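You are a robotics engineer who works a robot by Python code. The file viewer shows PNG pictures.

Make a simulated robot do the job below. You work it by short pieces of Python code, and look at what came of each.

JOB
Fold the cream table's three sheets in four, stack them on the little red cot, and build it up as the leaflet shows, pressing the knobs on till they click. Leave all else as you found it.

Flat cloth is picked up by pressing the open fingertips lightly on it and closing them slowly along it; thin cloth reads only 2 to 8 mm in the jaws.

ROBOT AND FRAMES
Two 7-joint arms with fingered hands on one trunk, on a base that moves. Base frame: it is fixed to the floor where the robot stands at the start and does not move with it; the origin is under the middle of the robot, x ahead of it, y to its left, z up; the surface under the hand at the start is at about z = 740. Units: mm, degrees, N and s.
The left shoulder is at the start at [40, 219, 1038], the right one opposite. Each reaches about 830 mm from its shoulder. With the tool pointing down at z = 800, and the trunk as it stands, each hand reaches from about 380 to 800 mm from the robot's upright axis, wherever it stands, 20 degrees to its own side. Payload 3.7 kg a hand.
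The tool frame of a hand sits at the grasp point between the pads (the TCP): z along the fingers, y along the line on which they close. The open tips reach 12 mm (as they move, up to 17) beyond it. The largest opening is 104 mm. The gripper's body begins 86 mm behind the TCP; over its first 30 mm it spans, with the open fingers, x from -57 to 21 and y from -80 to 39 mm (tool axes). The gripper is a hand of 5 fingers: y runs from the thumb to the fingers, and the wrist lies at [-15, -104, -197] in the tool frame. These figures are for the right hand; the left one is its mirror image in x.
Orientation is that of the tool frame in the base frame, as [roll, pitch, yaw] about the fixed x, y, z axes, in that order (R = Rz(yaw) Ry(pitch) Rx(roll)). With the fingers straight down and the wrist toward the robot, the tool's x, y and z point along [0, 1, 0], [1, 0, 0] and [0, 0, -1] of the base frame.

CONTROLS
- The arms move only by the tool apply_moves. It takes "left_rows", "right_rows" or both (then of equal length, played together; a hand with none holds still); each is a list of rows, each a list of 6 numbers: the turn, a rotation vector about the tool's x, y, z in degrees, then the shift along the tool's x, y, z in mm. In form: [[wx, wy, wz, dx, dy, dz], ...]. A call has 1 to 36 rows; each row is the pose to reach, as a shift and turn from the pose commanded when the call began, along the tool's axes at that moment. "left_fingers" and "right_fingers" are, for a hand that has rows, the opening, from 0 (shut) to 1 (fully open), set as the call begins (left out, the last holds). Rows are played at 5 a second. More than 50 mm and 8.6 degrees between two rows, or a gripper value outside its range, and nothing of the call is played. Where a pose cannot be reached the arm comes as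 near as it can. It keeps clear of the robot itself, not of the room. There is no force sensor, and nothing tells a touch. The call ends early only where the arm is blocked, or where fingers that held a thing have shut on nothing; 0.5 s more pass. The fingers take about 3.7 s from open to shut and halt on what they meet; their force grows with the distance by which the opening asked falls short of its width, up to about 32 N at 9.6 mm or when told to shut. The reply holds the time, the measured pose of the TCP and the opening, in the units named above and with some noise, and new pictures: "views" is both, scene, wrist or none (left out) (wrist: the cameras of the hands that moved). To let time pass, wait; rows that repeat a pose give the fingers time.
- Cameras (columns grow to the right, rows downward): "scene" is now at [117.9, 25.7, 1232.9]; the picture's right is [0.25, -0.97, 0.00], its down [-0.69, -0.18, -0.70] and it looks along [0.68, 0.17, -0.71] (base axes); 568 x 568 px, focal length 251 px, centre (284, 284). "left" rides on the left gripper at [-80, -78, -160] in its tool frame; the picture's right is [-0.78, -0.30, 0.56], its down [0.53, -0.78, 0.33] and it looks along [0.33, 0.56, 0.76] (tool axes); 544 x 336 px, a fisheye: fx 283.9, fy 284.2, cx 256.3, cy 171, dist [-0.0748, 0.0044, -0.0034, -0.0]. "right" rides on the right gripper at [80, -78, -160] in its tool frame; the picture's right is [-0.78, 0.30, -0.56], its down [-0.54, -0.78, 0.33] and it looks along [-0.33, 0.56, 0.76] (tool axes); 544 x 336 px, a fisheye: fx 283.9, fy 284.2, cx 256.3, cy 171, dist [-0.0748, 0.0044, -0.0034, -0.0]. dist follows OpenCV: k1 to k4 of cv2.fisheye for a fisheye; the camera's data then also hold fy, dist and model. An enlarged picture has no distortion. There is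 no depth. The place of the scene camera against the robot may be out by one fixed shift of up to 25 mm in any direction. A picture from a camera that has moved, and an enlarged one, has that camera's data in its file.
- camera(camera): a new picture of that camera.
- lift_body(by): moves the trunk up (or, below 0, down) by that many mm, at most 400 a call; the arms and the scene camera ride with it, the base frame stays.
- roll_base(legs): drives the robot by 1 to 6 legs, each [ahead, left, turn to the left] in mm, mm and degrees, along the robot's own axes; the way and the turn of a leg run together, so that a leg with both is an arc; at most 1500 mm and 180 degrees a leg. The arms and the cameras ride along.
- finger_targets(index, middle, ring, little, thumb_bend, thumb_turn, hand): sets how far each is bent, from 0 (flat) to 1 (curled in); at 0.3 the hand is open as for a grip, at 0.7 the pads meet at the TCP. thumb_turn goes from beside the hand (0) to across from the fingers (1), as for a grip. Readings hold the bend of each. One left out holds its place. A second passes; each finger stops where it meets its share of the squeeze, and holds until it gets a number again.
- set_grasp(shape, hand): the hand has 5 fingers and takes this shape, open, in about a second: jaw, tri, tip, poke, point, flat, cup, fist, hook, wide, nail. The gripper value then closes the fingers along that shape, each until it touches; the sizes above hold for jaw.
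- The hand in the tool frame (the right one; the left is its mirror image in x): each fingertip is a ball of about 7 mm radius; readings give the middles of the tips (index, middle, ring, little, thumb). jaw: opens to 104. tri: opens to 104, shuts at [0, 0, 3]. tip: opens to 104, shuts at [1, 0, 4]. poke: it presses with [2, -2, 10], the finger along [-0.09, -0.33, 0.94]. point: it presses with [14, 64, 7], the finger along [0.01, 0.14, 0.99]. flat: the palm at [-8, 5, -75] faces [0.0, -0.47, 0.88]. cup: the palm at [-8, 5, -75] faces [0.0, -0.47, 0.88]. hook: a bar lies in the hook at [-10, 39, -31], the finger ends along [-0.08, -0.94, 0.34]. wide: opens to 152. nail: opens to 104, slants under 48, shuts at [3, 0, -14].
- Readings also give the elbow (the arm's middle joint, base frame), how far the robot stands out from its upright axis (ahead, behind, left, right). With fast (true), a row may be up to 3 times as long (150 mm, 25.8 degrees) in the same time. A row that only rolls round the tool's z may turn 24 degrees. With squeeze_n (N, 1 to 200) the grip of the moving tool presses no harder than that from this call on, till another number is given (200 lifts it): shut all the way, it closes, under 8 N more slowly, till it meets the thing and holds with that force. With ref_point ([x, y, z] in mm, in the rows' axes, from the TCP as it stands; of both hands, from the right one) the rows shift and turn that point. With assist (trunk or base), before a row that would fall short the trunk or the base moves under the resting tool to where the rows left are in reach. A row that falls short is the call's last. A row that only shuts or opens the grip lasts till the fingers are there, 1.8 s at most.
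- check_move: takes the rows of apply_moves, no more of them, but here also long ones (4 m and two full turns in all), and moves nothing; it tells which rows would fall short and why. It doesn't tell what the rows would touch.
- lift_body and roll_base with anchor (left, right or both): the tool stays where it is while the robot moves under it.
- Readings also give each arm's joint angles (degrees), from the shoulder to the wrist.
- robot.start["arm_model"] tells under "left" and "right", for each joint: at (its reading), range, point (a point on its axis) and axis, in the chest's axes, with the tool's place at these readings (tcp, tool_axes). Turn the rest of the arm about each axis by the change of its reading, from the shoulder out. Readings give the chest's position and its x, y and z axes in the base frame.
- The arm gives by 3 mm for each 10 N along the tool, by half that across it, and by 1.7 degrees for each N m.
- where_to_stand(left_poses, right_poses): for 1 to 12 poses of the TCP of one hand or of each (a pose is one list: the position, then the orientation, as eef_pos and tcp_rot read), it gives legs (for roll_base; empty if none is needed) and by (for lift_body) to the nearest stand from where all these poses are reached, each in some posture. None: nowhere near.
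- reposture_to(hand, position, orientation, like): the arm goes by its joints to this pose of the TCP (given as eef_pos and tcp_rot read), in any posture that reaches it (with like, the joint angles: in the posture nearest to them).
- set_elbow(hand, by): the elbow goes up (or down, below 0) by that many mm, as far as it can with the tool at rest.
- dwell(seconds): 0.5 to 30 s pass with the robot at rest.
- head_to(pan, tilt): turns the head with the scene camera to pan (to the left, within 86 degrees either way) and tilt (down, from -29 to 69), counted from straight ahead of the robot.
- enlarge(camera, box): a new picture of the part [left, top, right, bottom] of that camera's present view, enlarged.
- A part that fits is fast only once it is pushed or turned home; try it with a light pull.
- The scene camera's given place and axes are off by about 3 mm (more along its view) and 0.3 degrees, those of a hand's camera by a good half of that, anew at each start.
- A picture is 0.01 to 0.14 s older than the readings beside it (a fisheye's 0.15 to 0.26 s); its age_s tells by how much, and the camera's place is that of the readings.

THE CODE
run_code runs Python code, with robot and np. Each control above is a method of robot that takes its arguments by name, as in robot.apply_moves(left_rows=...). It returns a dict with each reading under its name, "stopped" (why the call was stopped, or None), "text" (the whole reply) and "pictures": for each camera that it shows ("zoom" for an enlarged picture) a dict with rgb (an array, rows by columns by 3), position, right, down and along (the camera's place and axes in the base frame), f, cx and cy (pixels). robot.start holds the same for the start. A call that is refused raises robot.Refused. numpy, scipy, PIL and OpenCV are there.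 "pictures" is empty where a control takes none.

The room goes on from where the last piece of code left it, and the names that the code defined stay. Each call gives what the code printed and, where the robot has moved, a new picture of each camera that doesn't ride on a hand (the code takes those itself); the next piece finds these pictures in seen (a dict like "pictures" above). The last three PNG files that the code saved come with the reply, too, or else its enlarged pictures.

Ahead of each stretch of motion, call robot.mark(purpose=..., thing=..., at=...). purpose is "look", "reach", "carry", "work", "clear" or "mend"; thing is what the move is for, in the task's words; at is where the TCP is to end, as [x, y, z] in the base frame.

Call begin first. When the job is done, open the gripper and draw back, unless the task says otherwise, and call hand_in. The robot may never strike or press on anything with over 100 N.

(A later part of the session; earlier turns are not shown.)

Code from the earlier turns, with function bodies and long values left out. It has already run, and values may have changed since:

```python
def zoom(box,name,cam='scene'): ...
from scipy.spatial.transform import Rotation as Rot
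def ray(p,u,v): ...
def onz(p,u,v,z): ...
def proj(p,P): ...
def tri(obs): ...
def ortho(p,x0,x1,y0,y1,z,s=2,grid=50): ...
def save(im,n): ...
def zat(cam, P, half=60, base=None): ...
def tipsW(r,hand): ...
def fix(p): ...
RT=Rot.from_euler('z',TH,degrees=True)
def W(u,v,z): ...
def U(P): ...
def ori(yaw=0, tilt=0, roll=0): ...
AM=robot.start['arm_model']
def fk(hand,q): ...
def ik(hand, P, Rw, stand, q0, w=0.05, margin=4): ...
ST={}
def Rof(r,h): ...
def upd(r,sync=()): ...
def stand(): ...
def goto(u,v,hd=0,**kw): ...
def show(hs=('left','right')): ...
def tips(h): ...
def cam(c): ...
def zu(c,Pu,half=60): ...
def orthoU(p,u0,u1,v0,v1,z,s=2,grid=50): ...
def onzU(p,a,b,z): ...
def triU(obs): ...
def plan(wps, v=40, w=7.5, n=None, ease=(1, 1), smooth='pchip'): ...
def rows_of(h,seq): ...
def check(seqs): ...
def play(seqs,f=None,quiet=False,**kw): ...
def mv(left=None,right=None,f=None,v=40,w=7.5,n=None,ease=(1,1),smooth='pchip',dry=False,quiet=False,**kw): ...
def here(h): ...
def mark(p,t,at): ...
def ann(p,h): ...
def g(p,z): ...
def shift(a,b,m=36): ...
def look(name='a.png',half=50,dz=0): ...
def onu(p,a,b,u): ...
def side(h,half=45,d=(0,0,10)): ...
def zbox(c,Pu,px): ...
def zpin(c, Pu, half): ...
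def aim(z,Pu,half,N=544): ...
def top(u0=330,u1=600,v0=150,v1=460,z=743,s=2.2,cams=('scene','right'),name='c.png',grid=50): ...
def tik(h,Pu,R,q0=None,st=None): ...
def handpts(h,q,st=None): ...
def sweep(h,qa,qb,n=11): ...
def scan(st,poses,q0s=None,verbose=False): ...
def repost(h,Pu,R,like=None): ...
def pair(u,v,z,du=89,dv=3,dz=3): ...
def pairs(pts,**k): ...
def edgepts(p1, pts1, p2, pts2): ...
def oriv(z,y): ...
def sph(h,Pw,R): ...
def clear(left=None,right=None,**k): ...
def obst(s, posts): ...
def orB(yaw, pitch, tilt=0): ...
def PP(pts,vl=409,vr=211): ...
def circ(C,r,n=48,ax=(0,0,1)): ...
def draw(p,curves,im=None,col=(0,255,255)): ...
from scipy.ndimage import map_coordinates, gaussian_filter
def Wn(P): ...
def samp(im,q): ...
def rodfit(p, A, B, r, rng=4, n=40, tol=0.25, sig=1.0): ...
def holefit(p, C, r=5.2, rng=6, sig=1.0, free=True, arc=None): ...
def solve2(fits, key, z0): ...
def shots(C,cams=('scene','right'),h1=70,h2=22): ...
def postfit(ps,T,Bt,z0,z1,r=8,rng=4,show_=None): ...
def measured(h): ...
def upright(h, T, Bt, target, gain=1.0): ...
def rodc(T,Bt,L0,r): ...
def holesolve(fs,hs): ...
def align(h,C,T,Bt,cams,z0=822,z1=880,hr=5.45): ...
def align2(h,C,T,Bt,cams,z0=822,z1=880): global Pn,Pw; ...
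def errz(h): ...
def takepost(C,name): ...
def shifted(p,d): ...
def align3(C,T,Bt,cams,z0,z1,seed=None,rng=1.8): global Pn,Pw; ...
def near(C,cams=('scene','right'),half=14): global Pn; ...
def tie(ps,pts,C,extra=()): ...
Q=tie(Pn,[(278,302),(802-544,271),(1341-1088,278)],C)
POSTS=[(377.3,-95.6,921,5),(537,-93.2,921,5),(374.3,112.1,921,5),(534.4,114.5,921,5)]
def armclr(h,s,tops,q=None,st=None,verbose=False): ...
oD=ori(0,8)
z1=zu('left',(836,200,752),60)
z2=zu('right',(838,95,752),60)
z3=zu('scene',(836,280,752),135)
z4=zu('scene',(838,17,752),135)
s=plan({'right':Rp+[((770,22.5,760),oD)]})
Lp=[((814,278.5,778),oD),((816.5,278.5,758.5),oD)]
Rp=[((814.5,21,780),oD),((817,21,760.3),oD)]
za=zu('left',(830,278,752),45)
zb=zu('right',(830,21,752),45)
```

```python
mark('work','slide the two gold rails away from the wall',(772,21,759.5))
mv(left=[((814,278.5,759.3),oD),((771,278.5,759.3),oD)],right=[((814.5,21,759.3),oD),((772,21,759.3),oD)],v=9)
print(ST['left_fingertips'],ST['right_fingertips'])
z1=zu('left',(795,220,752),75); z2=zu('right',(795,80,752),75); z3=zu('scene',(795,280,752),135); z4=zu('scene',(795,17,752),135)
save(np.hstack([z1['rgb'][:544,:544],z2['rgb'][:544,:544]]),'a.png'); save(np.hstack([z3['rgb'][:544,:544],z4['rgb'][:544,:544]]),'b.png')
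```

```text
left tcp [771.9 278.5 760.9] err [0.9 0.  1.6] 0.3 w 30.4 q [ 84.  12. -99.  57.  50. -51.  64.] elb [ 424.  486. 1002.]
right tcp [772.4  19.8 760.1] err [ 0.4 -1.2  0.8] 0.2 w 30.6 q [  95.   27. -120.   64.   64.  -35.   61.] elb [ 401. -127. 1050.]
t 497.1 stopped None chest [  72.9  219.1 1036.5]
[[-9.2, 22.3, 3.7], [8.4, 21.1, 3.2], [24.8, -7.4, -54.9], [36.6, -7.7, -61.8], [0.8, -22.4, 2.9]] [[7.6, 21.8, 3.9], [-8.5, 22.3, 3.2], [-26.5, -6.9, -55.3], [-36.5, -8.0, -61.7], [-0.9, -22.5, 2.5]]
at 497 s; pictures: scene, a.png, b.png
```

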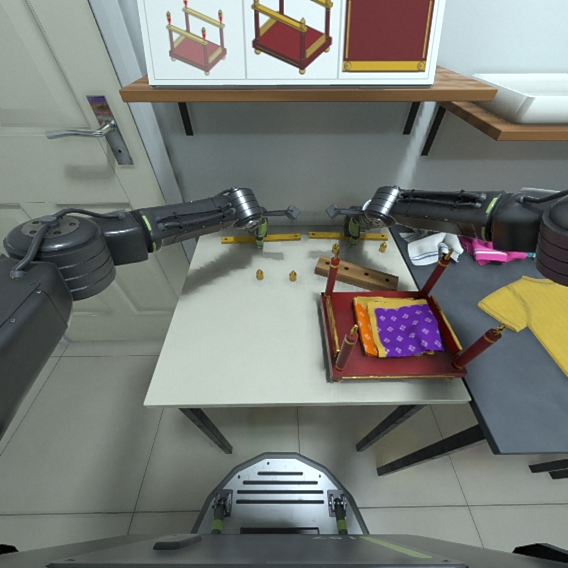

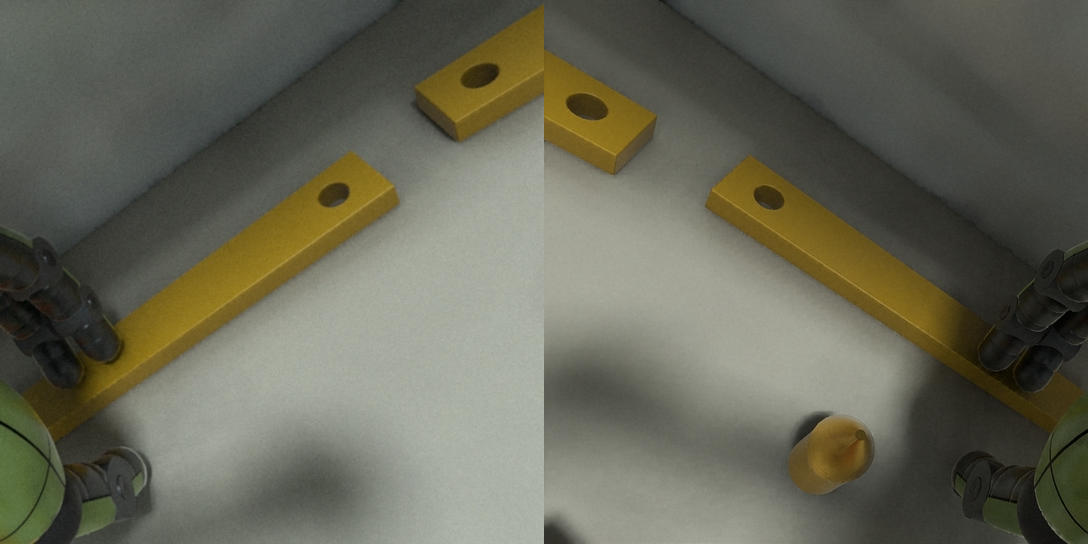

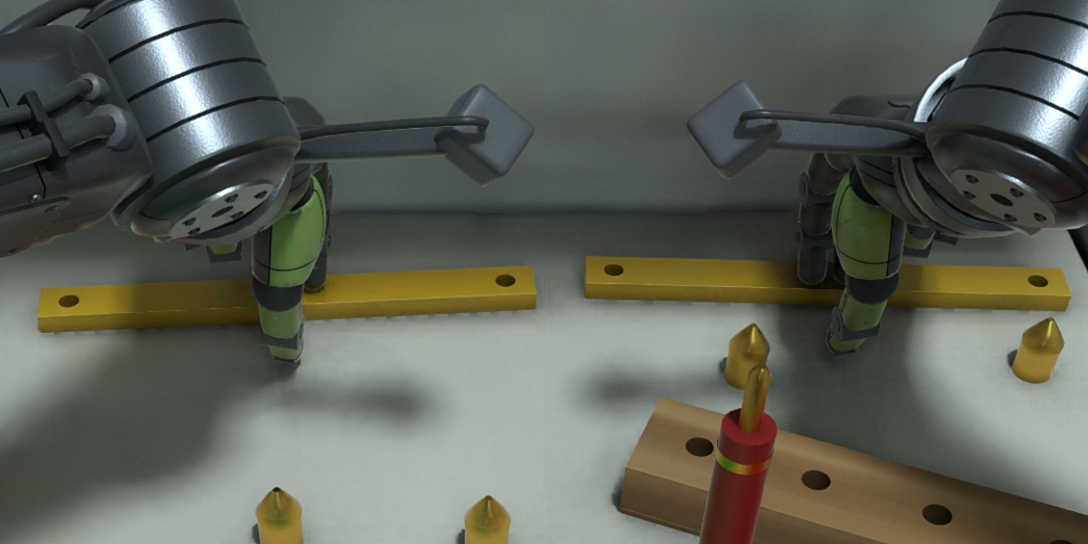

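```python
for z,pts in ((z3,[(68,301),(505,280)]),(z4,[(613-544,270),(1038-544,281)])):
    a,b=[onzU(z,*p,752) for p in pts]; d=a-b; print(a.round(1),b.round(1),'centre',((a+b)/2).round(1),'yaw',np.degrees(np.arctan2(-d[0],d[1])).round(2),np.linalg.norm(d).round(1))
def line(z,p,q,zz=752):
    a,b=onzU(z,*p,zz),onzU(z,*q,zz); d=a-b
    if d[1]<0: d=-d
    return a.round(1),b.round(1),np.degrees(np.arctan2(-d[0],d[1])).round(2)
print('L own',onzU(z1,334,195,752).round(1),line(z1,(352,152),(115,326)),line(z1,(396,187),(48,424)))
print('R own',onzU(z2,768-544,197,752).round(1),line(z2,(749-544,155),(992-544,332)),line(z2,(710-544,190),(1058-544,418)))
```

```text
[781.7 382.1 752. ] [797.4 174.8 752. ] centre [789.6 278.4 752. ] yaw 4.31 207.9
[805.3 122.  752. ] [796.  -85.5 752. ] centre [800.7  18.3 752. ] yaw -2.55 207.7
L own [800.2 175.3 752. ] (array([811.5, 162.6, 752. ]), array([804.1, 263.7, 752. ]), np.float64(4.19)) (array([789.7, 160.7, 752. ]), array([781.4, 302.8, 752. ]), np.float64(3.34))
R own [804.1 123.4 752. ] (array([815.2, 136.6, 752. ]), array([808.9,  29.2, 752. ]), np.float64(-3.34)) (array([793.5, 137.4, 752. ]), array([790. , -10.2, 752. ]), np.float64(-1.34))
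at 497 s; pictures: none, as the robot has not moved
```

```python
mark('reach','the two gold rails',(799.5,20,754))
oL=ori(4); oR=ori(-2.4)
Lp=[((772,278.5,766),ori(0.5,7)),((783,279,769),ori(2.5,2.5)),((792,279,765),oL),((792.5,279,754.5),oL)]
Rp=[((773,21,766),ori(0,7)),((788,20.5,769),ori(-1.5,2.5)),((799,20.5,765),oR),((799.3,20.5,754.3),oR)]
s=plan({'right':Rp},8,3); armclr('right',s,POSTS)
mv(left=Lp,right=Rp,v=8,w=3,f=38)
print(ST['left_fingertips'],ST['right_fingertips'])
za=zu('left',(793,278,750),45); zb=zu('right',(799,21,750),45)
save(np.hstack([za['rgb'],zb['rgb']]),'a.png')
```

```text
right arm [25, 29, 34, 38, 40, 41, 38, 36, 36] q [  88.   16. -111.   38.   86.  -42.   33.] err 0.0 elbow [ 420.  -70. 1019.] wrist [694.  10. 951.]
left tcp [793.  279.3 754.4] err [ 0.5  0.3 -0.1] 0.1 w 38.9 q [ 83.   0. -94.  31.  64. -53.  45.] elb [425. 419. 996.]
right tcp [799.8  19.6 754.2] err [ 0.5 -0.9 -0.1] 0.2 w 38.4 q [  89.   17. -112.   40.   86.  -42.   35.] elb [ 418.  -74. 1024.]
t 499.8 stopped None chest [  73.6  219.  1036.6]
[[-8.9, 26.0, 4.0], [8.4, 26.0, 4.5], [24.8, -7.4, -54.9], [36.6, -7.7, -61.8], [1.0, -27.0, 2.9]] [[8.4, 26.7, 4.6], [-8.6, 26.1, 4.2], [-26.5, -6.9, -55.3], [-36.5, -8.0, -61.7], [0.0, -26.8, 2.7]]
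at 500 s; pictures: scene, a.png
```

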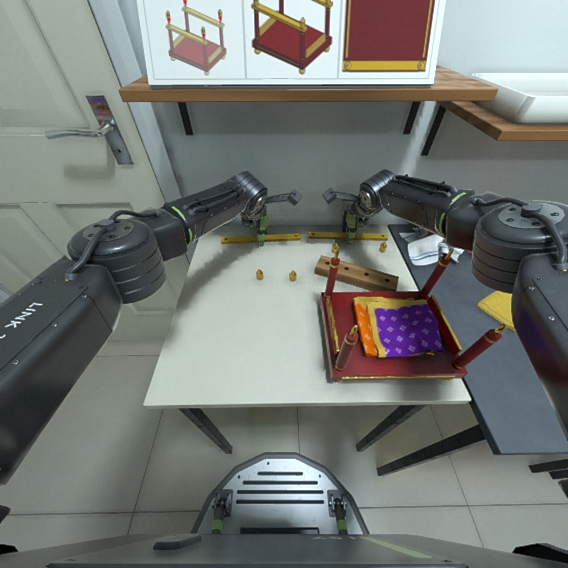

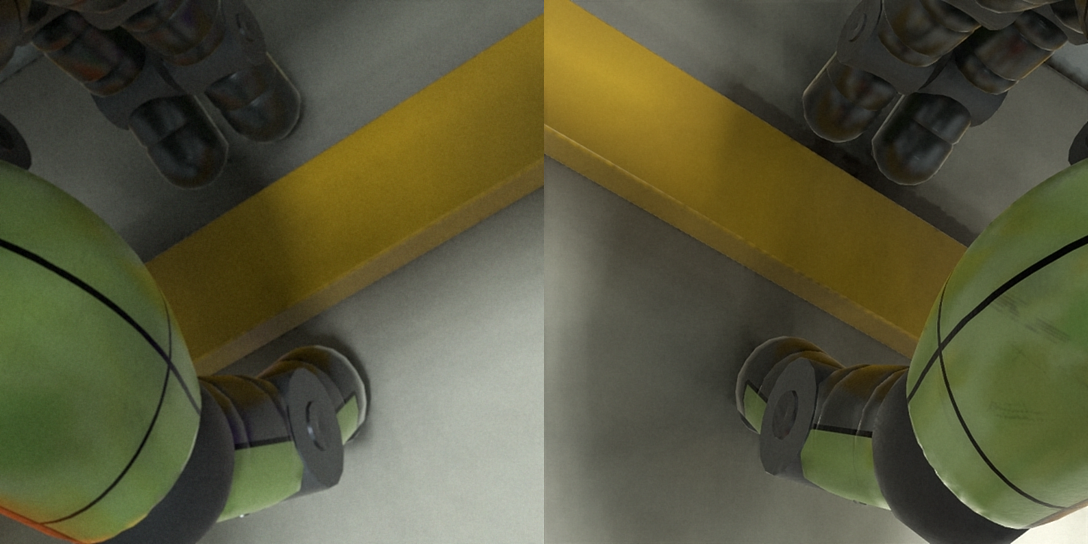

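```python
oL=ori(4,2); oR=ori(-2.4,2)
mv(left=[((792.5,279,753),oL)],right=[((799.3,20.5,752.8),oR)],n=1)
mv(left=[((792.5,279,753),oL)],right=[((799.3,20.5,752.8),oR)],n=1,f=14,squeeze_n=200)
print(ST['left_fingertips'],ST['right_fingertips'])
za=zu('left',(793,278,750),45); zb=zu('right',(799,21,750),45)
save(np.hstack([za['rgb'],zb['rgb']]),'a.png')
```

```text
left tcp [792.8 279.5 755.1] err [0.3 0.5 2.1] 0.0 w 39.1 q [ 83.   2. -95.  35.  61. -52.  50.] elb [426. 430. 996.]
right tcp [799.9  19.2 754.6] err [ 0.6 -1.3  1.8] 0.2 w 38.9 q [  89.   18. -114.   42.   83.  -40.   39.] elb [ 418.  -80. 1026.]
t 500.5 stopped None chest [  72.6  219.1 1036.6]
left tcp [793.  279.2 754.9] err [0.5 0.2 1.9] 0.1 w 16.1 q [ 83.   2. -95.  35.  61. -52.  50.] elb [426. 430. 996.]
right tcp [800.3  19.7 753.2] err [ 1.  -0.8  0.4] 0.2 w 21.9 q [  89.   18. -114.   43.   83.  -40.   39.] elb [ 417.  -79. 1025.]
t 501.8 stopped None chest [  73.   219.1 1036.5]
[[-8.3, 14.2, 4.4], [7.3, 14.5, 2.7], [24.6, -6.8, -59.8], [35.3, -6.7, -66.9], [-0.1, -18.3, 3.1]] [[8.0, 17.1, 3.0], [-9.7, 17.7, 1.2], [-25.6, -5.8, -63.0], [-35.9, -7.7, -67.7], [-0.4, -14.8, 1.6]]
at 502 s; pictures: scene, a.png
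```

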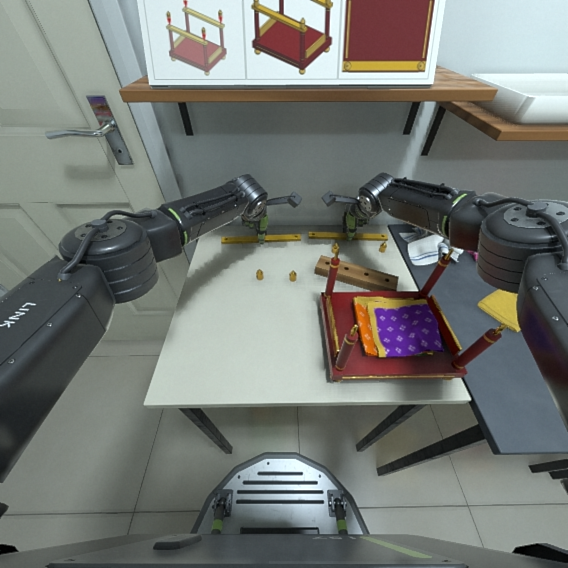

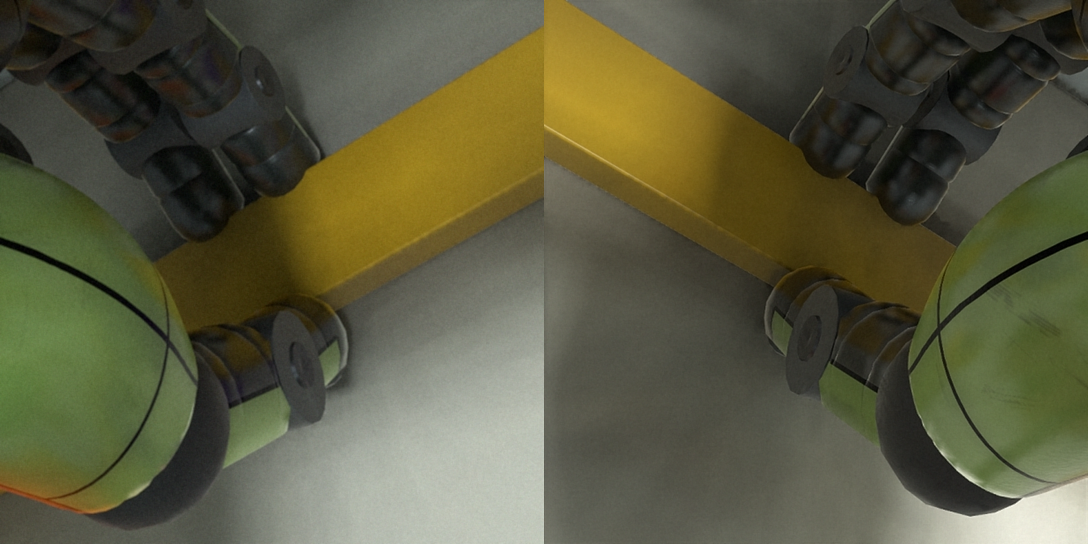

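```python
print(AM['left']['range'])
qL=np.array(ST['left_joint angles']); qR=np.array(ST['right_joint angles'])
def chain(h,poses,st,q0,n=6):
    q=np.array(q0,float); P0,R0_=poses[0]
    for P1,R1 in poses[1:]:
        for t in np.linspace(0,1,n+1)[1:]:
            P=np.array(P0)*(1-t)+np.array(P1)*t; R=R0_*Rot.from_rotvec((R0_.inv()*R1).as_rotvec()*t)
            q,e,a=ik(h,W(*P),R,st,q)
        J=handpts(h,q,st)[1]
        print(' ',h,np.round(P1),q.round(),round(e,1),round(a,1),'elb',J[3].round(),'wr',J[5].round()); P0,R0_=P1,R1
    return q
qR1=chain('right',[(here('right'),oR),((795,20,800),oR),((650,15,910),ori(0,2)),((536,10,945),ori(0.7,2))],stand(),qR)
qL1=chain('left',[(here('left'),oL),((790,279,800),oL),((650,285,880),ori(0,2)),((520,290,900),ori(0,2))],stand(),qL)
for st in [(72,219,0,1036),(40,100,0,1036),(10,40,0,1036),(0,100,0,1036),(30,0,0,1036),(-20,40,0,1036)]:
    print(st)
    du,dv=st[0]-72,st[1]-219
    chain('right',[((536+du,10+dv,945),ori(.7,2)),((536,10,925),ori(.7,2))],st,qR1)
    chain('left',[((520+du,290+dv,900),ori(0,2)),((376,8,925),ori(.8,2))],st,qL1,n=10)
```

```text
[[-66.0, 170.0], [-23.0, 147.0], [-147.0, 147.0], [2.0, 144.0], [-164.0, 164.0], [-115.0, 115.0], [-172.0, 172.0]]
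  right [795  20 800] [  94.   20. -113.   47.   84.  -44.   40.] 0.0 0.0 elb [ 414.  -93. 1052.] wr [683.  10. 993.]
  right [650  15 910] [ 117.   43. -115.   97.   75.  -58.   61.] 0.0 0.0 elb [ 332. -205. 1140.] wr [ 539.    0. 1103.]
  right [536  10 945] [ 128.   56. -114.  122.   76.  -69.   68.] 0.0 0.0 elb [ 267. -254. 1150.] wr [ 425.   -6. 1138.]
  left [790 279 800] [ 87.   4. -94.  40.  62. -57.  50.] 0.0 0.0 elb [ 429.  440. 1019.] wr [678. 286. 994.]
  left [650 285 880] [ 97.  27. -93.  93.  60. -75.  71.] 0.0 0.0 elb [ 403.  560. 1073.] wr [ 539.  300. 1074.]
  left [520 290 900] [102.  34. -91. 122.  62. -88.  89.] 0.0 0.0 elb [ 381.  597. 1093.] wr [ 409.  305. 1094.]
(72, 219, 0, 1036)
  right [536  10 925] [ 126.   56. -116.  123.   72.  -68.   70.] 0.0 0.0 elb [ 270. -255. 1142.] wr [ 425.   -6. 1118.]
  left [376   8 925] [118. -19. -90.  97.  80. -93. 116.] 14.7 2.1 elb [ 370.  315. 1173.] wr [ 272.   43. 1122.]
(40, 100, 0, 1036)
  right [536  10 925] [ 121.   32. -112.  112.   73.  -69.   84.] 0.0 0.0 elb [ 320. -275. 1174.] wr [ 425.   -6. 1118.]
  left [376   8 925] [ 107.   -1.  -85.  116.   72. -104.  114.] 0.0 0.0 elb [ 381.  291. 1131.] wr [ 265.   21. 1119.]
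(10, 40, 0, 1036)
  right [536  10 925] [ 118.   21. -110.  100.   75.  -69.   83.] 0.0 0.0 elb [ 319. -274. 1174.] wr [ 425.   -6. 1118.]
  left [376   8 925] [ 106.   12.  -86.  122.   71. -101.  109.] 0.0 0.0 elb [ 350.  302. 1127.] wr [ 265.   21. 1119.]
(0, 100, 0, 1036)
  right [536  10 925] [ 119.   30. -112.  103.   74.  -66.   77.] 0.0 0.0 elb [ 291. -263. 1167.] wr [ 425.   -6. 1118.]
  left [376   8 925] [ 106.    1.  -87.  110.   69. -101.  107.] 0.0 0.0 elb [ 343.  304. 1125.] wr [ 265.   21. 1119.]
(30, 0, 0, 1036)
  right [536  10 925] [ 118.   15. -108.  100.   76.  -71.   89.] 0.0 0.0 elb [ 345. -282. 1180.] wr [ 425.   -6. 1118.]
  left [376   8 925] [ 107.   18.  -85.  131.   73. -102.  111.] 0.0 0.0 elb [ 362.  298. 1129.] wr [ 265.   21. 1119.]
(-20, 40, 0, 1036)
  right [536  10 925] [ 116.   19. -110.   93.   76.  -67.   78.] 0.0 0.0 elb [ 295. -265. 1166.] wr [ 425.   -6. 1118.]
  left [376   8 925] [105.  13. -87. 118.  68. -98. 103.] 0.0 0.0 elb [ 320.  310. 1122.] wr [ 265.   21. 1119.]
at 502 s; pictures: none, as the robot has not moved
```

```python
mark('carry','the two gold rails',(795,20.5,800))
mv(left=[((792.5,279,765),oL),((789,279,800),oL)],right=[((799.3,20.5,765),oR),((796,20.5,800),oR)],v=12)
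print(ST['left_fingertips'],ST['right_fingertips'])
z1=zu('left',(790,220,797),75); z2=zu('right',(796,80,797),75); z3=zu('scene',(790,280,797),135); z4=zu('scene',(796,17,797),135)
save(np.hstack([z1['rgb'][:544,:544],z2['rgb'][:544,:544]]),'a.png'); save(np.hstack([z3['rgb'][:544,:544],z4['rgb'][:544,:544]]),'b.png')
```

```text
left tcp [788.6 279.1 799.2] err [-0.4  0.1 -0.8] 0.1 w 16.8 q [ 87.   5. -93.  42.  61. -57.  51.] elb [ 428.  447. 1019.]
right tcp [796.9  19.2 800.2] err [ 0.9 -1.3  0.2] 0.3 w 21.2 q [  95.   20. -114.   48.   84.  -44.   40.] elb [ 413.  -91. 1057.]
t 503.5 stopped None chest [  73.9  219.2 1036.9]
[[-9.0, 12.9, 3.7], [7.3, 14.5, 2.7], [24.9, -4.1, -65.7], [38.0, -5.8, -70.0], [-0.1, -18.3, 3.1]] [[9.1, 17.3, 3.2], [-8.8, 17.0, 3.5], [-24.3, -5.9, -64.5], [-36.2, -4.7, -69.8], [1.7, -14.2, 0.9]]
at 504 s; pictures: scene, a.png, b.png
```

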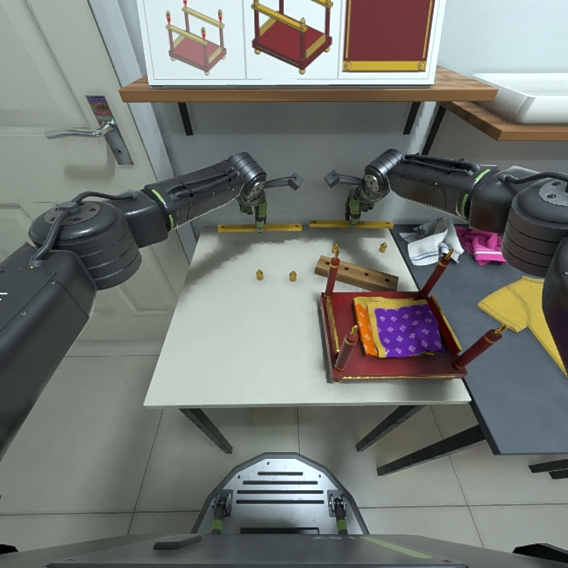

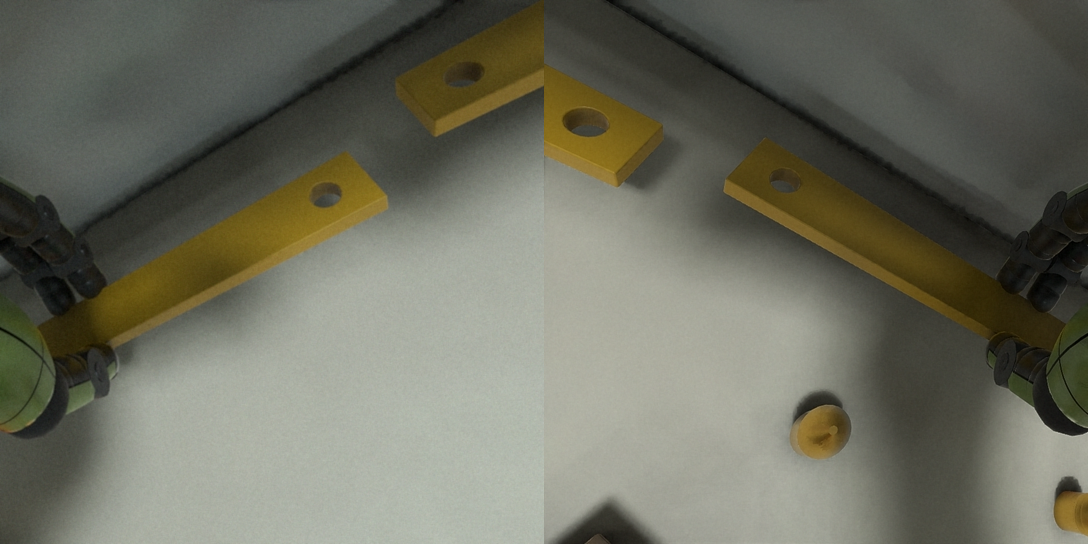

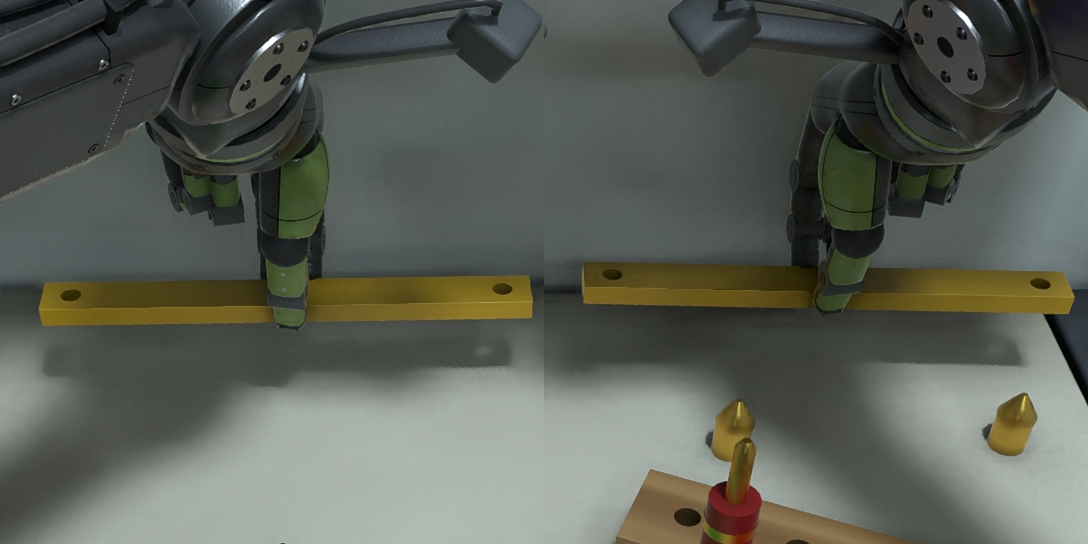

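```python
from scipy.optimize import least_squares
RL,RW,RTk,RH=236.,22.,10.,104.
# rail frame: origin on the top face's middle; x across (away from the robot), y along (left), z up
def rpt(x,p): return x[:3]+Rot.from_euler('xyz',x[3:6],degrees=True).apply(p)
def prj(p,Pu): return proj(p,np.atleast_2d(Pu)@RT.as_matrix().T)
def railfit(obs,x0,prior=(.02,.02,.02,.02,.02,.02),shift=None):
    # obs: (pic,'p',point,(x,y)) or (pic,'l',(point,point),(x,y))
    x0=np.array(x0,float)
    def f(x):
        r=[]
        for p,k,a,xy in obs:
            d=x[6:9] if shift is not None and p is shift else 0
            if k=='p': r+=list(prj(p,rpt(x,a)+d)[0]-xy)
            else:
                A,B=prj(p,rpt(x,np.array(a))+d); t=(B-A)/np.linalg.norm(B-A); e=np.array(xy)-A; r.append(t[0]*e[1]-t[1]*e[0])
        return np.r_[r,(x[:6]-x0)*prior,x[6:]*.3]
    s=least_squares(f,np.r_[x0,0,0,0]); n=len(s.fun)-9
    print('rail',s.x[:6].round(2),'shift',s.x[6:].round(1),'rms',np.sqrt(np.mean(s.fun[:n]**2)).round(2)); return s.x[:6]
w2=RW/2; l2=RL/2
BK=((w2,-50,0),(w2,50,0)); FT=((-w2,-50,0),(-w2,50,0)); FB=((-w2,-50,-RTk),(-w2,50,-RTk))
oLo=[(z1,'p',(w2,-l2,0),(347,152)),(z1,'p',(-w2,-l2,0),(386,195)),(z1,'p',(-w2,-l2,-RTk),(387,209)),(z1,'p',(0,-RH,0),(326,195)),(z1,'l',BK,(105,291)),(z1,'l',FB,(125,342))]
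oLs=[(z3,'p',(0,RH,0),(70,295)),(z3,'p',(0,-RH,0),(502,288)),(z3,'p',(w2,l2,0),(44,282)),(z3,'p',(w2,-l2,0),(528,275)),(z3,'p',(-w2,l2,-RTk),(41,325)),(z3,'p',(-w2,-l2,-RTk),(532,318))]
xa=railfit(oLo,(789,279,797,0,0,2)); xL=railfit(oLo+oLs,(789,279,797,0,0,2),shift=z3)
oRo=[(z2,'p',(w2,l2,0),(766-544,139)),(z2,'p',(-w2,l2,0),(725-544,179)),(z2,'p',(-w2,l2,-RTk),(724-544,192)),(z2,'p',(0,RH,0),(785-544,180)),(z2,'l',BK,(995-544,280)),(z2,'l',FB,(985-544,336))]
oRs=[(z4,'p',(0,RH,0),(612-544,274)),(z4,'p',(0,-RH,0),(1040-544,283)),(z4,'p',(w2,l2,0),(583-544,262)),(z4,'p',(w2,-l2,0),(1063-544,272)),(z4,'p',(-w2,l2,-RTk),(583-544,303)),(z4,'p',(-w2,-l2,-RTk),(1069-544,314))]
xa=railfit(oRo,(796,20,797,0,0,-2)); xR=railfit(oRo+oRs,(796,20,797,0,0,-2),shift=z4)
```

```text
rail [ 7.9009e+02  2.7670e+02  7.8633e+02 -1.2000e-01  2.1000e+00  2.1800e+00] shift [0. 0. 0.] rms 0.51
rail [787.97 277.02 790.93   1.04   2.42   2.78] shift [-2.8  1.1  4.6] rms 0.54
rail [801.84  21.17 794.4   -0.89   1.43  -2.04] shift [0. 0. 0.] rms 0.58
rail [ 8.0133e+02  2.0460e+01  7.9494e+02  4.4000e-01  2.7500e+00 -1.5100e+00] shift [-3.3 -1.9  3.5] rms 0.62
at 504 s; pictures: none, as the robot has not moved
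```

```python
np.set_printoptions(suppress=True,linewidth=160)
oRf=ori(0,3.5); oLn=ori(1.8,3.5)
Rp=[((725,42,858),ori(-1.5,3)),((630,95,930),oRf),((562,129.5,955),oRf)]
Lp=[((700,315,860),ori(3,3)),((570,380,925),oLn),((477,420,950),oLn)]
s=clear(Lp,Rp); obst(s,POSTS); armclr('right',s,POSTS); armclr('left',s,POSTS)
print(mv(left=Lp,right=Rp,dry=True)['text'][:60])
```

```text
hand-hand [43, 47, 54, 61, 68, 74, 80, 87, 93, 98, 102, 103]
left posts [156, 147, 141, 144, 156, 175, 200, 226, 248, 257, 264, 267] shelf 19
right posts [139, 129, 116, 109, 98, 80, 68, 53, 41, 31, 29, 27] shelf 11
right arm [66, 76, 93, 109, 101, 98, 101, 107, 116, 126, 133, 135] q [ 126.   32. -112.  113.   77.  -70.   84.] err 0.0 elbow [ 340. -155. 1196.] wrist [ 446.  115. 1145.]
left arm [179, 179, 184, 190, 203, 221, 243, 266, 292, 302, 309, 312] q [108.  62. -85. 136.  72. -88.  75.] err 0.0 elbow [ 272.  707. 1092.] wrist [ 360.  431. 1141.]
12 rows
every row is in reach
left fingertips at the last pose, as now bent (base frame): [[440.0, 465.0, 946.0], [439.0, 482.0, 947.0], [414.0, 496.0, 1014.0], [410.0, 507.0, 1018.0], [408.0, 470.0, 945.0]]
right fingertips at the last pose, as now bent (base frame): [[560.0, 204.0, 953.0], [562.0, 186.0, 953.0], [538.0, 167.0, 1019.0], [539.0, 155.0, 1024.0], [530.0, 192.0, 953.0]]
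every row is in reach
left fingertips at the last pose, as n
at 504 s; pictures: scene
```

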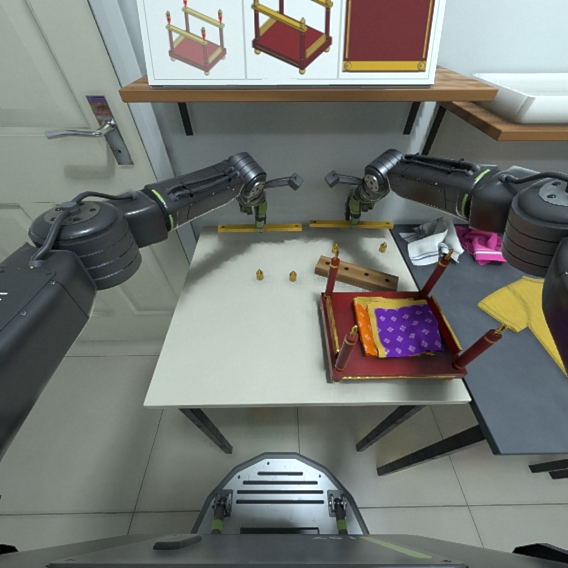

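```python
mark('carry','gold rail to the far posts',(535,10.5,955))
mv(left=Lp,right=Rp,v=32)
goto(46,100)
show()
print(stand())
```

```text
left tcp [477.8 420.1 948.6] err [ 0.8  0.1 -1.4] 0.4 w 16.6 q [112.  62. -89. 135.  72. -86.  76.] elb [ 268.  708. 1099.]
right tcp [561.8 129.  954.4] err [-0.2 -0.5 -0.6] 0.3 w 21.2 q [ 128.   32. -114.  113.   78.  -68.   84.] elb [ 334. -151. 1203.]
t 507.7 stopped None chest [  71.7  220.4 1036.5]
base [ 45.4 102.6   0. ] 0.3 None
left tcp [449.8 302.3 949.3] err [0. 0. 0.] 0.0 w 16.6 q [112.  62. -89. 135.  73. -87.  76.] elb [ 239.  590. 1099.]
right tcp [536.1  11.5 954.3] err [0. 0. 0.] 0.0 w 21.4 q [ 128.   32. -114.  113.   78.  -68.   84.] elb [ 310. -269. 1203.]
t 509.4 stopped None chest [  45.3  100.7 1036.4]
(np.float64(45.2700386029028), np.float64(100.66391411469996), 0.3000000000000007, np.float64(1036.4))
at 509 s; pictures: scene
```

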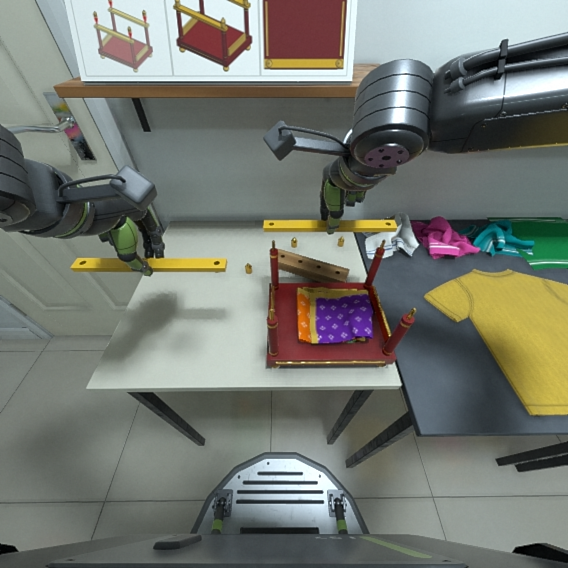

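```python
def ends(h,CL,CR,zc,half=32,other=True):
    global Q
    o='left' if h=='right' else 'right'; own=CL if h=='right' else CR
    Q=[zu('scene',(CL[0],CL[1],zc),half),zu('scene',(CR[0],CR[1],zc),half),zu(h,(own[0],own[1],zc),half)]
    if other:
        try: Q.append(zu(o,(CL[0],CL[1],zc) if h=='right' else (CR[0],CR[1],zc),half))
        except Exception as e: print('other',e)
    save(np.hstack([q['rgb'][:544,:544] for q in Q[:2]]),'a.png'); save(np.hstack([q['rgb'][:544,:544] for q in Q[2:]]),'b.png')
FLp=(534.4,114.5); FRp=(537,-93.2); NLp=(374.3,112.1); NRp=(377.3,-95.6)
ends('right',FLp,FRp,925,40)
```

```text
at 509 s; pictures: a.png, b.png
```

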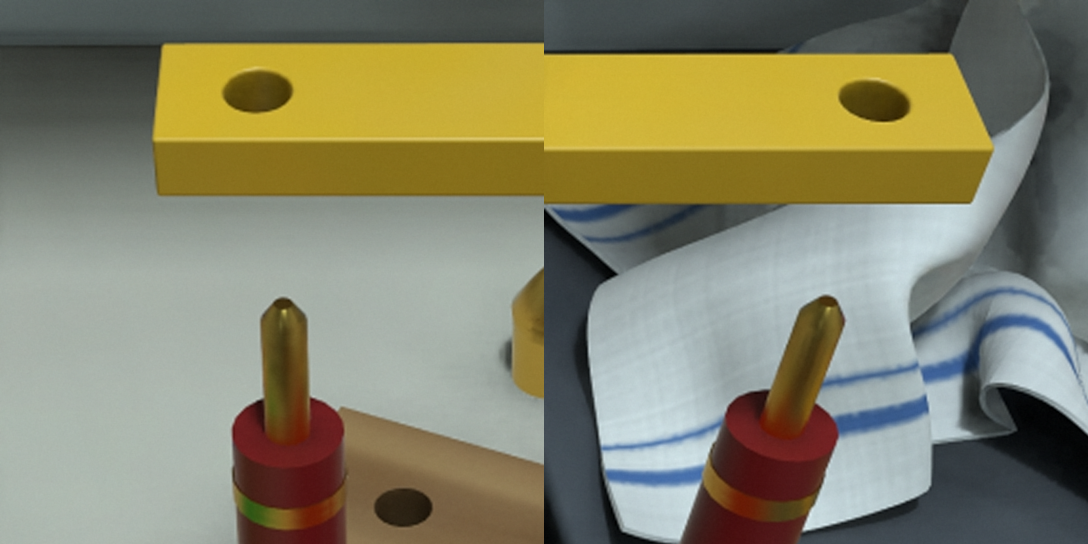

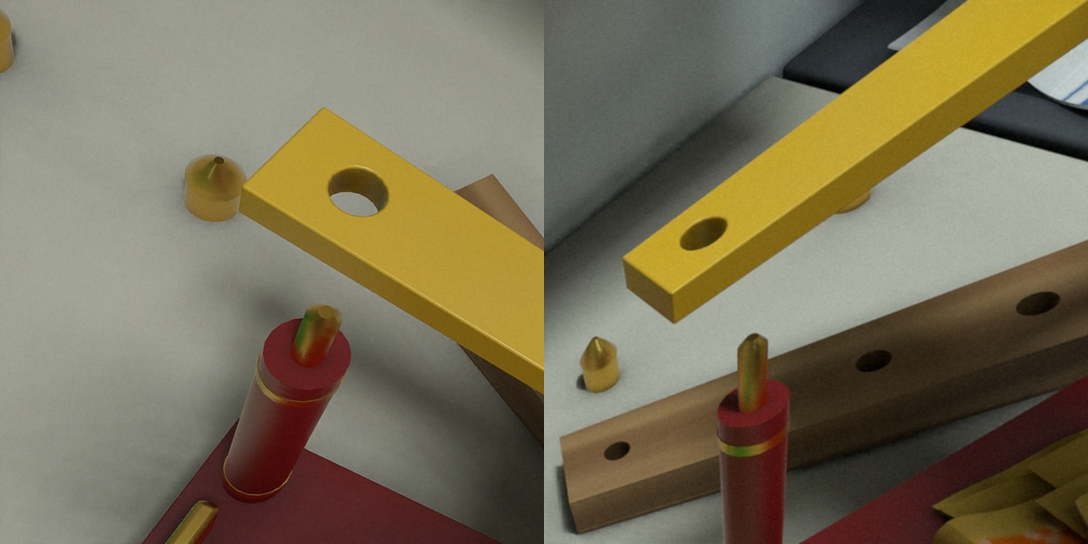

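```python
def jointfit(obs,x0,tips0,dims0=(236,21,10,104),dw=1.0,zt=921):
    # obs: (pic,group,kind,what,xy); group 0 has no shift
    x0=np.array(x0,float); G=max(o[1] for o in obs)
    def un(x): return x[:6],x[6:10].reshape(2,2),x[10:14],np.r_[np.zeros((1,3)),x[14:].reshape(G,3)]
    def f(x):
        X,T,D,S=un(x); r=[]; sc=np.array([D[1]/2,D[0]/2,D[2]])
        for p,g,k,a,xy in obs:
            if k=='tip': P=np.r_[T[a],zt]
            elif k=='hole': P=rpt(X,(0,a*D[3],0))
            elif k=='c': P=rpt(X,np.array(a)*sc)
            if k=='l':
                A,B=prj(p,rpt(X,np.array([(a[0],-.5,a[1]),(a[0],.5,a[1])])*sc)+S[g]); t=(B-A)/np.linalg.norm(B-A); e=np.array(xy)-A; r.append(t[0]*e[1]-t[1]*e[0])
            else: r+=list(prj(p,P+S[g])[0]-xy)
        return np.r_[r,(X-x0)*.02,(T-np.array(tips0)).ravel()*.02,(D-dims0)*dw,S[1:].ravel()*.15],len(r)
    s=least_squares(lambda x:f(x)[0],np.r_[x0,np.ravel(tips0),dims0,np.zeros(3*G)]); X,T,D,S=un(s.x); n=f(s.x)[1]
    Hs=[rpt(X,(0,a*D[3],-D[2])) for a in (1,-1)]
    print('rail',X.round(2),'dims',D.round(1),'rms',np.sqrt(np.mean(s.fun[:n]**2)).round(2),'shifts',S[1:].round(1).tolist())
    d=T[0]-T[1]; yaw=np.degrees(np.arctan2(-d[0],d[1]))
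    print('tips',T.round(1).tolist(),'gap',np.linalg.norm(d).round(1),'yaw',yaw.round(2),'\nholes(bottom)',[h.round(1).tolist() for h in Hs])
    print('to go: L',(T[0]-Hs[0][:2]).round(1),'R',(T[1]-Hs[1][:2]).round(1),'mid',((T[0]+T[1]-Hs[0][:2]-Hs[1][:2])/2).round(1),'dyaw',(yaw-X[5]).round(2))
    return X,T,D,S
a,b,c,d=Q
obs=[(a,0,'tip',0,(283,301)),(a,0,'hole',1,(258,90)),(a,0,'c',(1,1,0),(162,44)),(a,0,'c',(-1,1,0),(153,139)),(a,0,'c',(-1,1,-1),(159,195)),
(b,0,'tip',1,(827-544,300)),(b,0,'hole',-1,(875-544,100)),(b,0,'c',(1,-1,0),(952-544,54)),(b,0,'c',(-1,-1,0),(993-544,149)),(b,0,'c',(-1,-1,-1),(971-544,203)),
(c,1,'tip',0,(325,313)),(c,1,'hole',1,(359,191)),(c,1,'c',(1,1,0),(324,107)),(c,1,'c',(-1,1,0),(243,187)),(c,1,'c',(-1,1,-1),(240,210)),(c,1,'l',(1,0),(543,248)),(c,1,'l',(-1,0),(543,367)),(c,1,'l',(-1,-1),(543,394)),
(d,2,'tip',0,(753-544,336)),(d,2,'hole',1,(703-544,233)),(d,2,'c',(1,1,0),(624-544,257)),(d,2,'c',(-1,1,0),(673-544,294)),(d,2,'c',(-1,1,-1),(675-544,323)),(d,2,'c',(1,1,-1),(627-544,286)),(d,2,'l',(1,0),(966-544,0)),(d,2,'l',(-1,-1),(1087-544,35))]
X,T,D,S=jointfit(obs,(538,11,953,0,0,0),[FLp,FRp])
print(measured('right')[0].round(1),(ori(0,0).inv()*measured('right')[1]).as_rotvec(degrees=True).round(2))
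```

```text
rail [543.54  12.91 952.07  -1.05  -2.79  -1.25] dims [237.2  21.3   9.5 104.9] rms 1.42 shifts [[-7.7, -2.6, 5.3], [-3.5, -1.2, 5.0]]
tips [[535.7, 113.8], [538.1, -94.2]] gap 208.0 yaw 0.66 
holes(bottom) [[546.4, 117.6, 940.6], [541.6, -92.1, 944.5]]
to go: L [-10.7  -3.8] R [-3.5 -2. ] mid [-7.1 -2.9] dyaw 1.91
[536.1  11.5 954.3] [-3.3  -0.2  -0.11]
at 509 s; pictures: none, as the robot has not moved
```

```python
X,T,D,S=jointfit(obs,(538,11,953,0,0,0),[FLp,FRp],dims0=(236,21,10,104),dw=np.array([1,1,1,20]))
def showfit(X,T,D,S,pics,zt=921):
    ims=[]
    for p,g in pics:
        sc=np.array([D[1]/2,D[0]/2,D[2]]); cu=[]
        for z in (0,-1): cu.append([rpt(X,np.array(c+(z,))*sc)+S[g] for c in [(1,1),(1,-1),(-1,-1),(-1,1),(1,1)]])
        for a in (1,-1): cu.append([rpt(X,c)+S[g] for c in circ((0,a*D[3],0),4.9)])
        for t in T: cu+=[circ(np.r_[t,zt]+S[g],1.4),circ(np.r_[t,zt-23]+S[g],8)]
        ims.append(draw(p,cu,col=(0,0,255))[:544,:544])
    save(np.hstack(ims[:2]),'a.png'); save(np.hstack(ims[2:]),'b.png')
showfit(X,T,D,S,[(a,0),(b,0),(c,1),(d,2)])
```

```text
rail [541.82  13.63 953.28  -1.47  -2.76  -1.81] dims [235.7  21.2   9.5 104.1] rms 1.58 shifts [[-7.2, -2.6, 5.1], [-3.1, -1.0, 4.9]]
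tips [[535.4, 113.7], [538.1, -94.2]] gap 207.9 yaw 0.74 
holes(bottom) [[545.7, 117.3, 941.1], [538.8, -90.6, 946.5]]
to go: L [-10.3  -3.6] R [-0.7 -3.6] mid [-5.5 -3.6] dyaw 2.56
at 509 s; pictures: a.png, b.png
```

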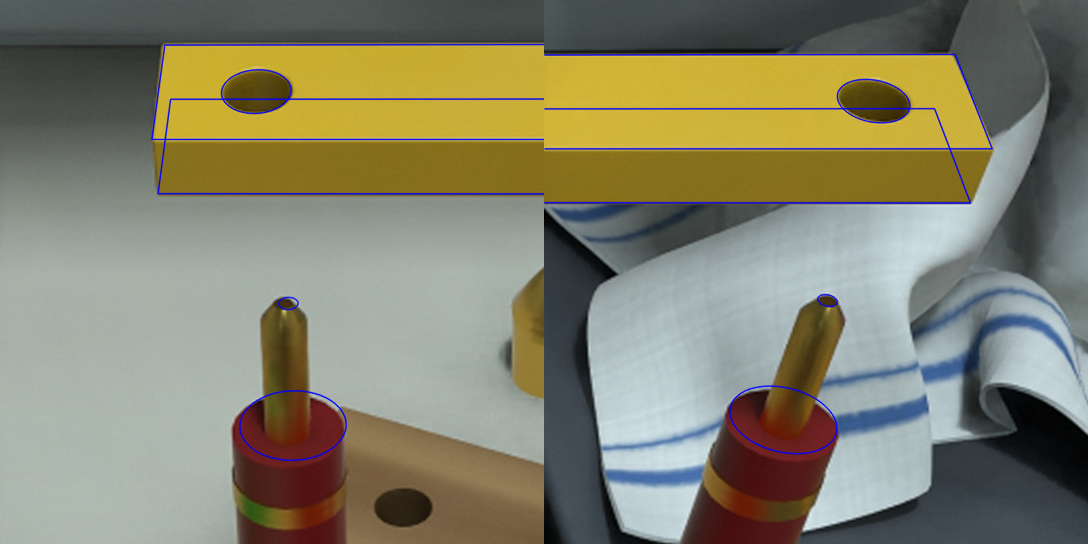

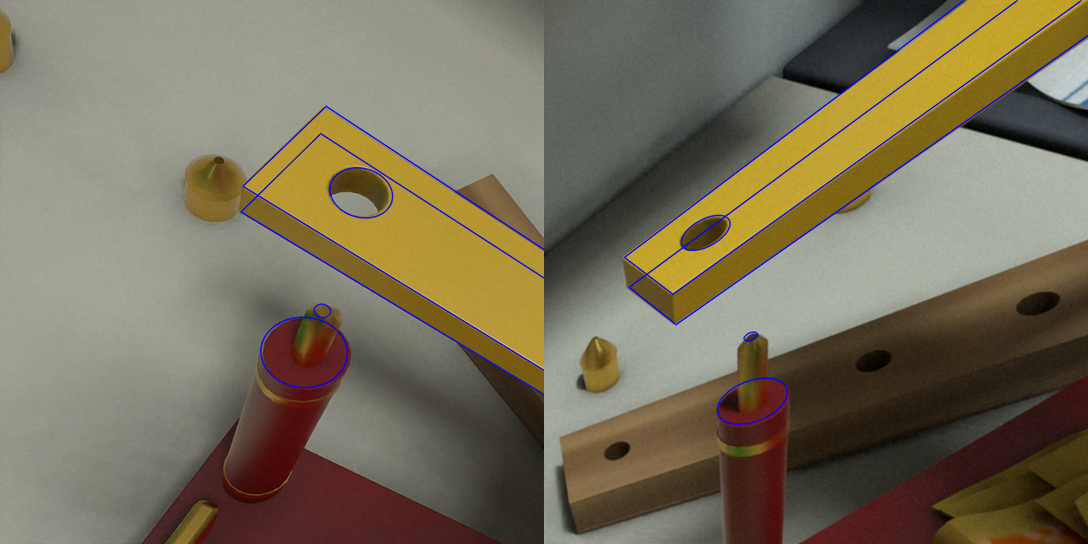

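```python
e=zu('right',(538,60,950),75); g=zu('left',(538,10,935),125)
save(np.hstack([e['rgb'],g['rgb']]),'a.png')
pl=cam('left'); save(pl['rgb'],'b.png')
```

```text
at 509 s; pictures: a.png, b.png
```

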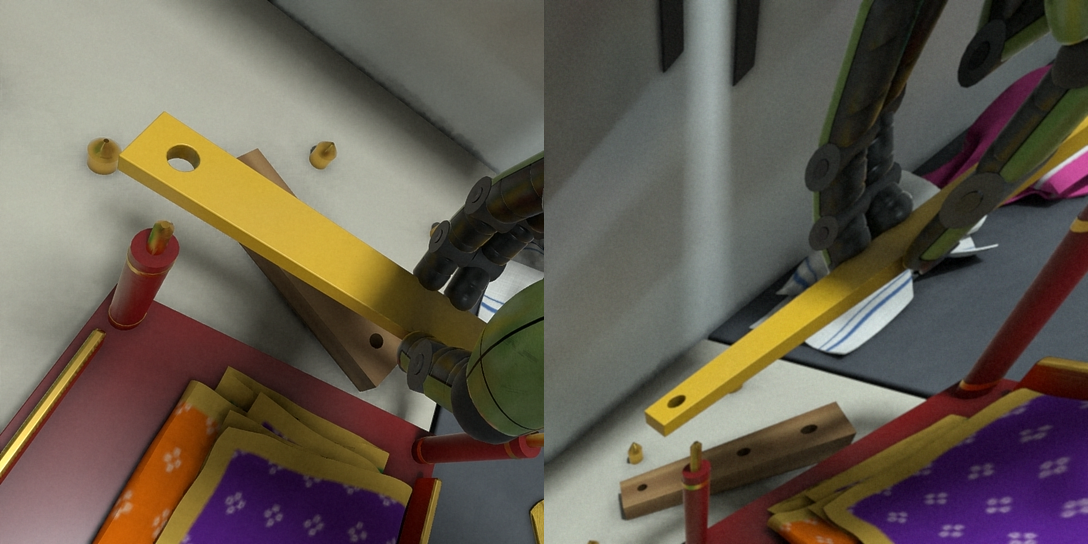

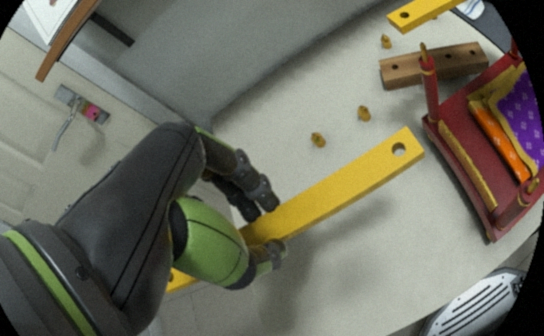

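```python
def edgeobs(p,g,X,D,S,edges,ys,rng=5,thr=6):
    im=gaussian_filter(p['rgb'].astype(float),(.8,.8,0)); out=[]; sc=np.array([D[1]/2,1,D[2]]); H,Wd=im.shape[:2]
    for ed in edges:
        for y in ys:
            A,B=prj(p,rpt(X,np.array([(ed[0],y,ed[1]),(ed[0],y+2,ed[1])])*sc)+S[g]); t=(B-A)/np.linalg.norm(B-A); n=np.array([-t[1],t[0]])
            if not(8<A[0]<Wd-8 and 8<A[1]<H-8): continue
            s=np.arange(-rng,rng+.01,.25); q=A+s[:,None,None]*n+np.arange(-4,5,2)[None,:,None]*t
            gr=np.linalg.norm(samp(im,q+.5*n).mean(1)-samp(im,q-.5*n).mean(1),axis=1); i=gr.argmax()
            if gr[i]>thr and 0<i<len(s)-1: out.append((p,g,'l',ed,tuple(A+s[i]*n)))
    return out
ob2=edgeobs(e,1,X,D,S,[(1,0),(-1,-1)],np.arange(20,112,8))+edgeobs(g,2,X,D,S,[(1,0),(-1,-1)],np.arange(30,112,10))
print(len(ob2))
X,T,D,S=jointfit(obs+ob2,(538,11,953,0,0,0),[FLp,FRp],dims0=(236,21,10,104),dw=np.array([1,1,1,20]))
showfit(X,T,D,S,[(a,0),(b,0),(e,1),(g,2)])
```

```text
42
rail [541.77  13.67 953.32  -1.5   -2.73  -1.86] dims [235.7  21.2   9.5 104.1] rms 1.28 shifts [[-7.0, -2.5, 4.5], [-4.0, -0.5, 5.7]]
tips [[535.5, 113.7], [538.1, -94.2]] gap 207.9 yaw 0.73 
holes(bottom) [[545.7, 117.4, 941.1], [538.7, -90.6, 946.5]]
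to go: L [-10.3  -3.7] R [-0.6 -3.6] mid [-5.4 -3.6] dyaw 2.59
at 509 s; pictures: a.png, b.png
```

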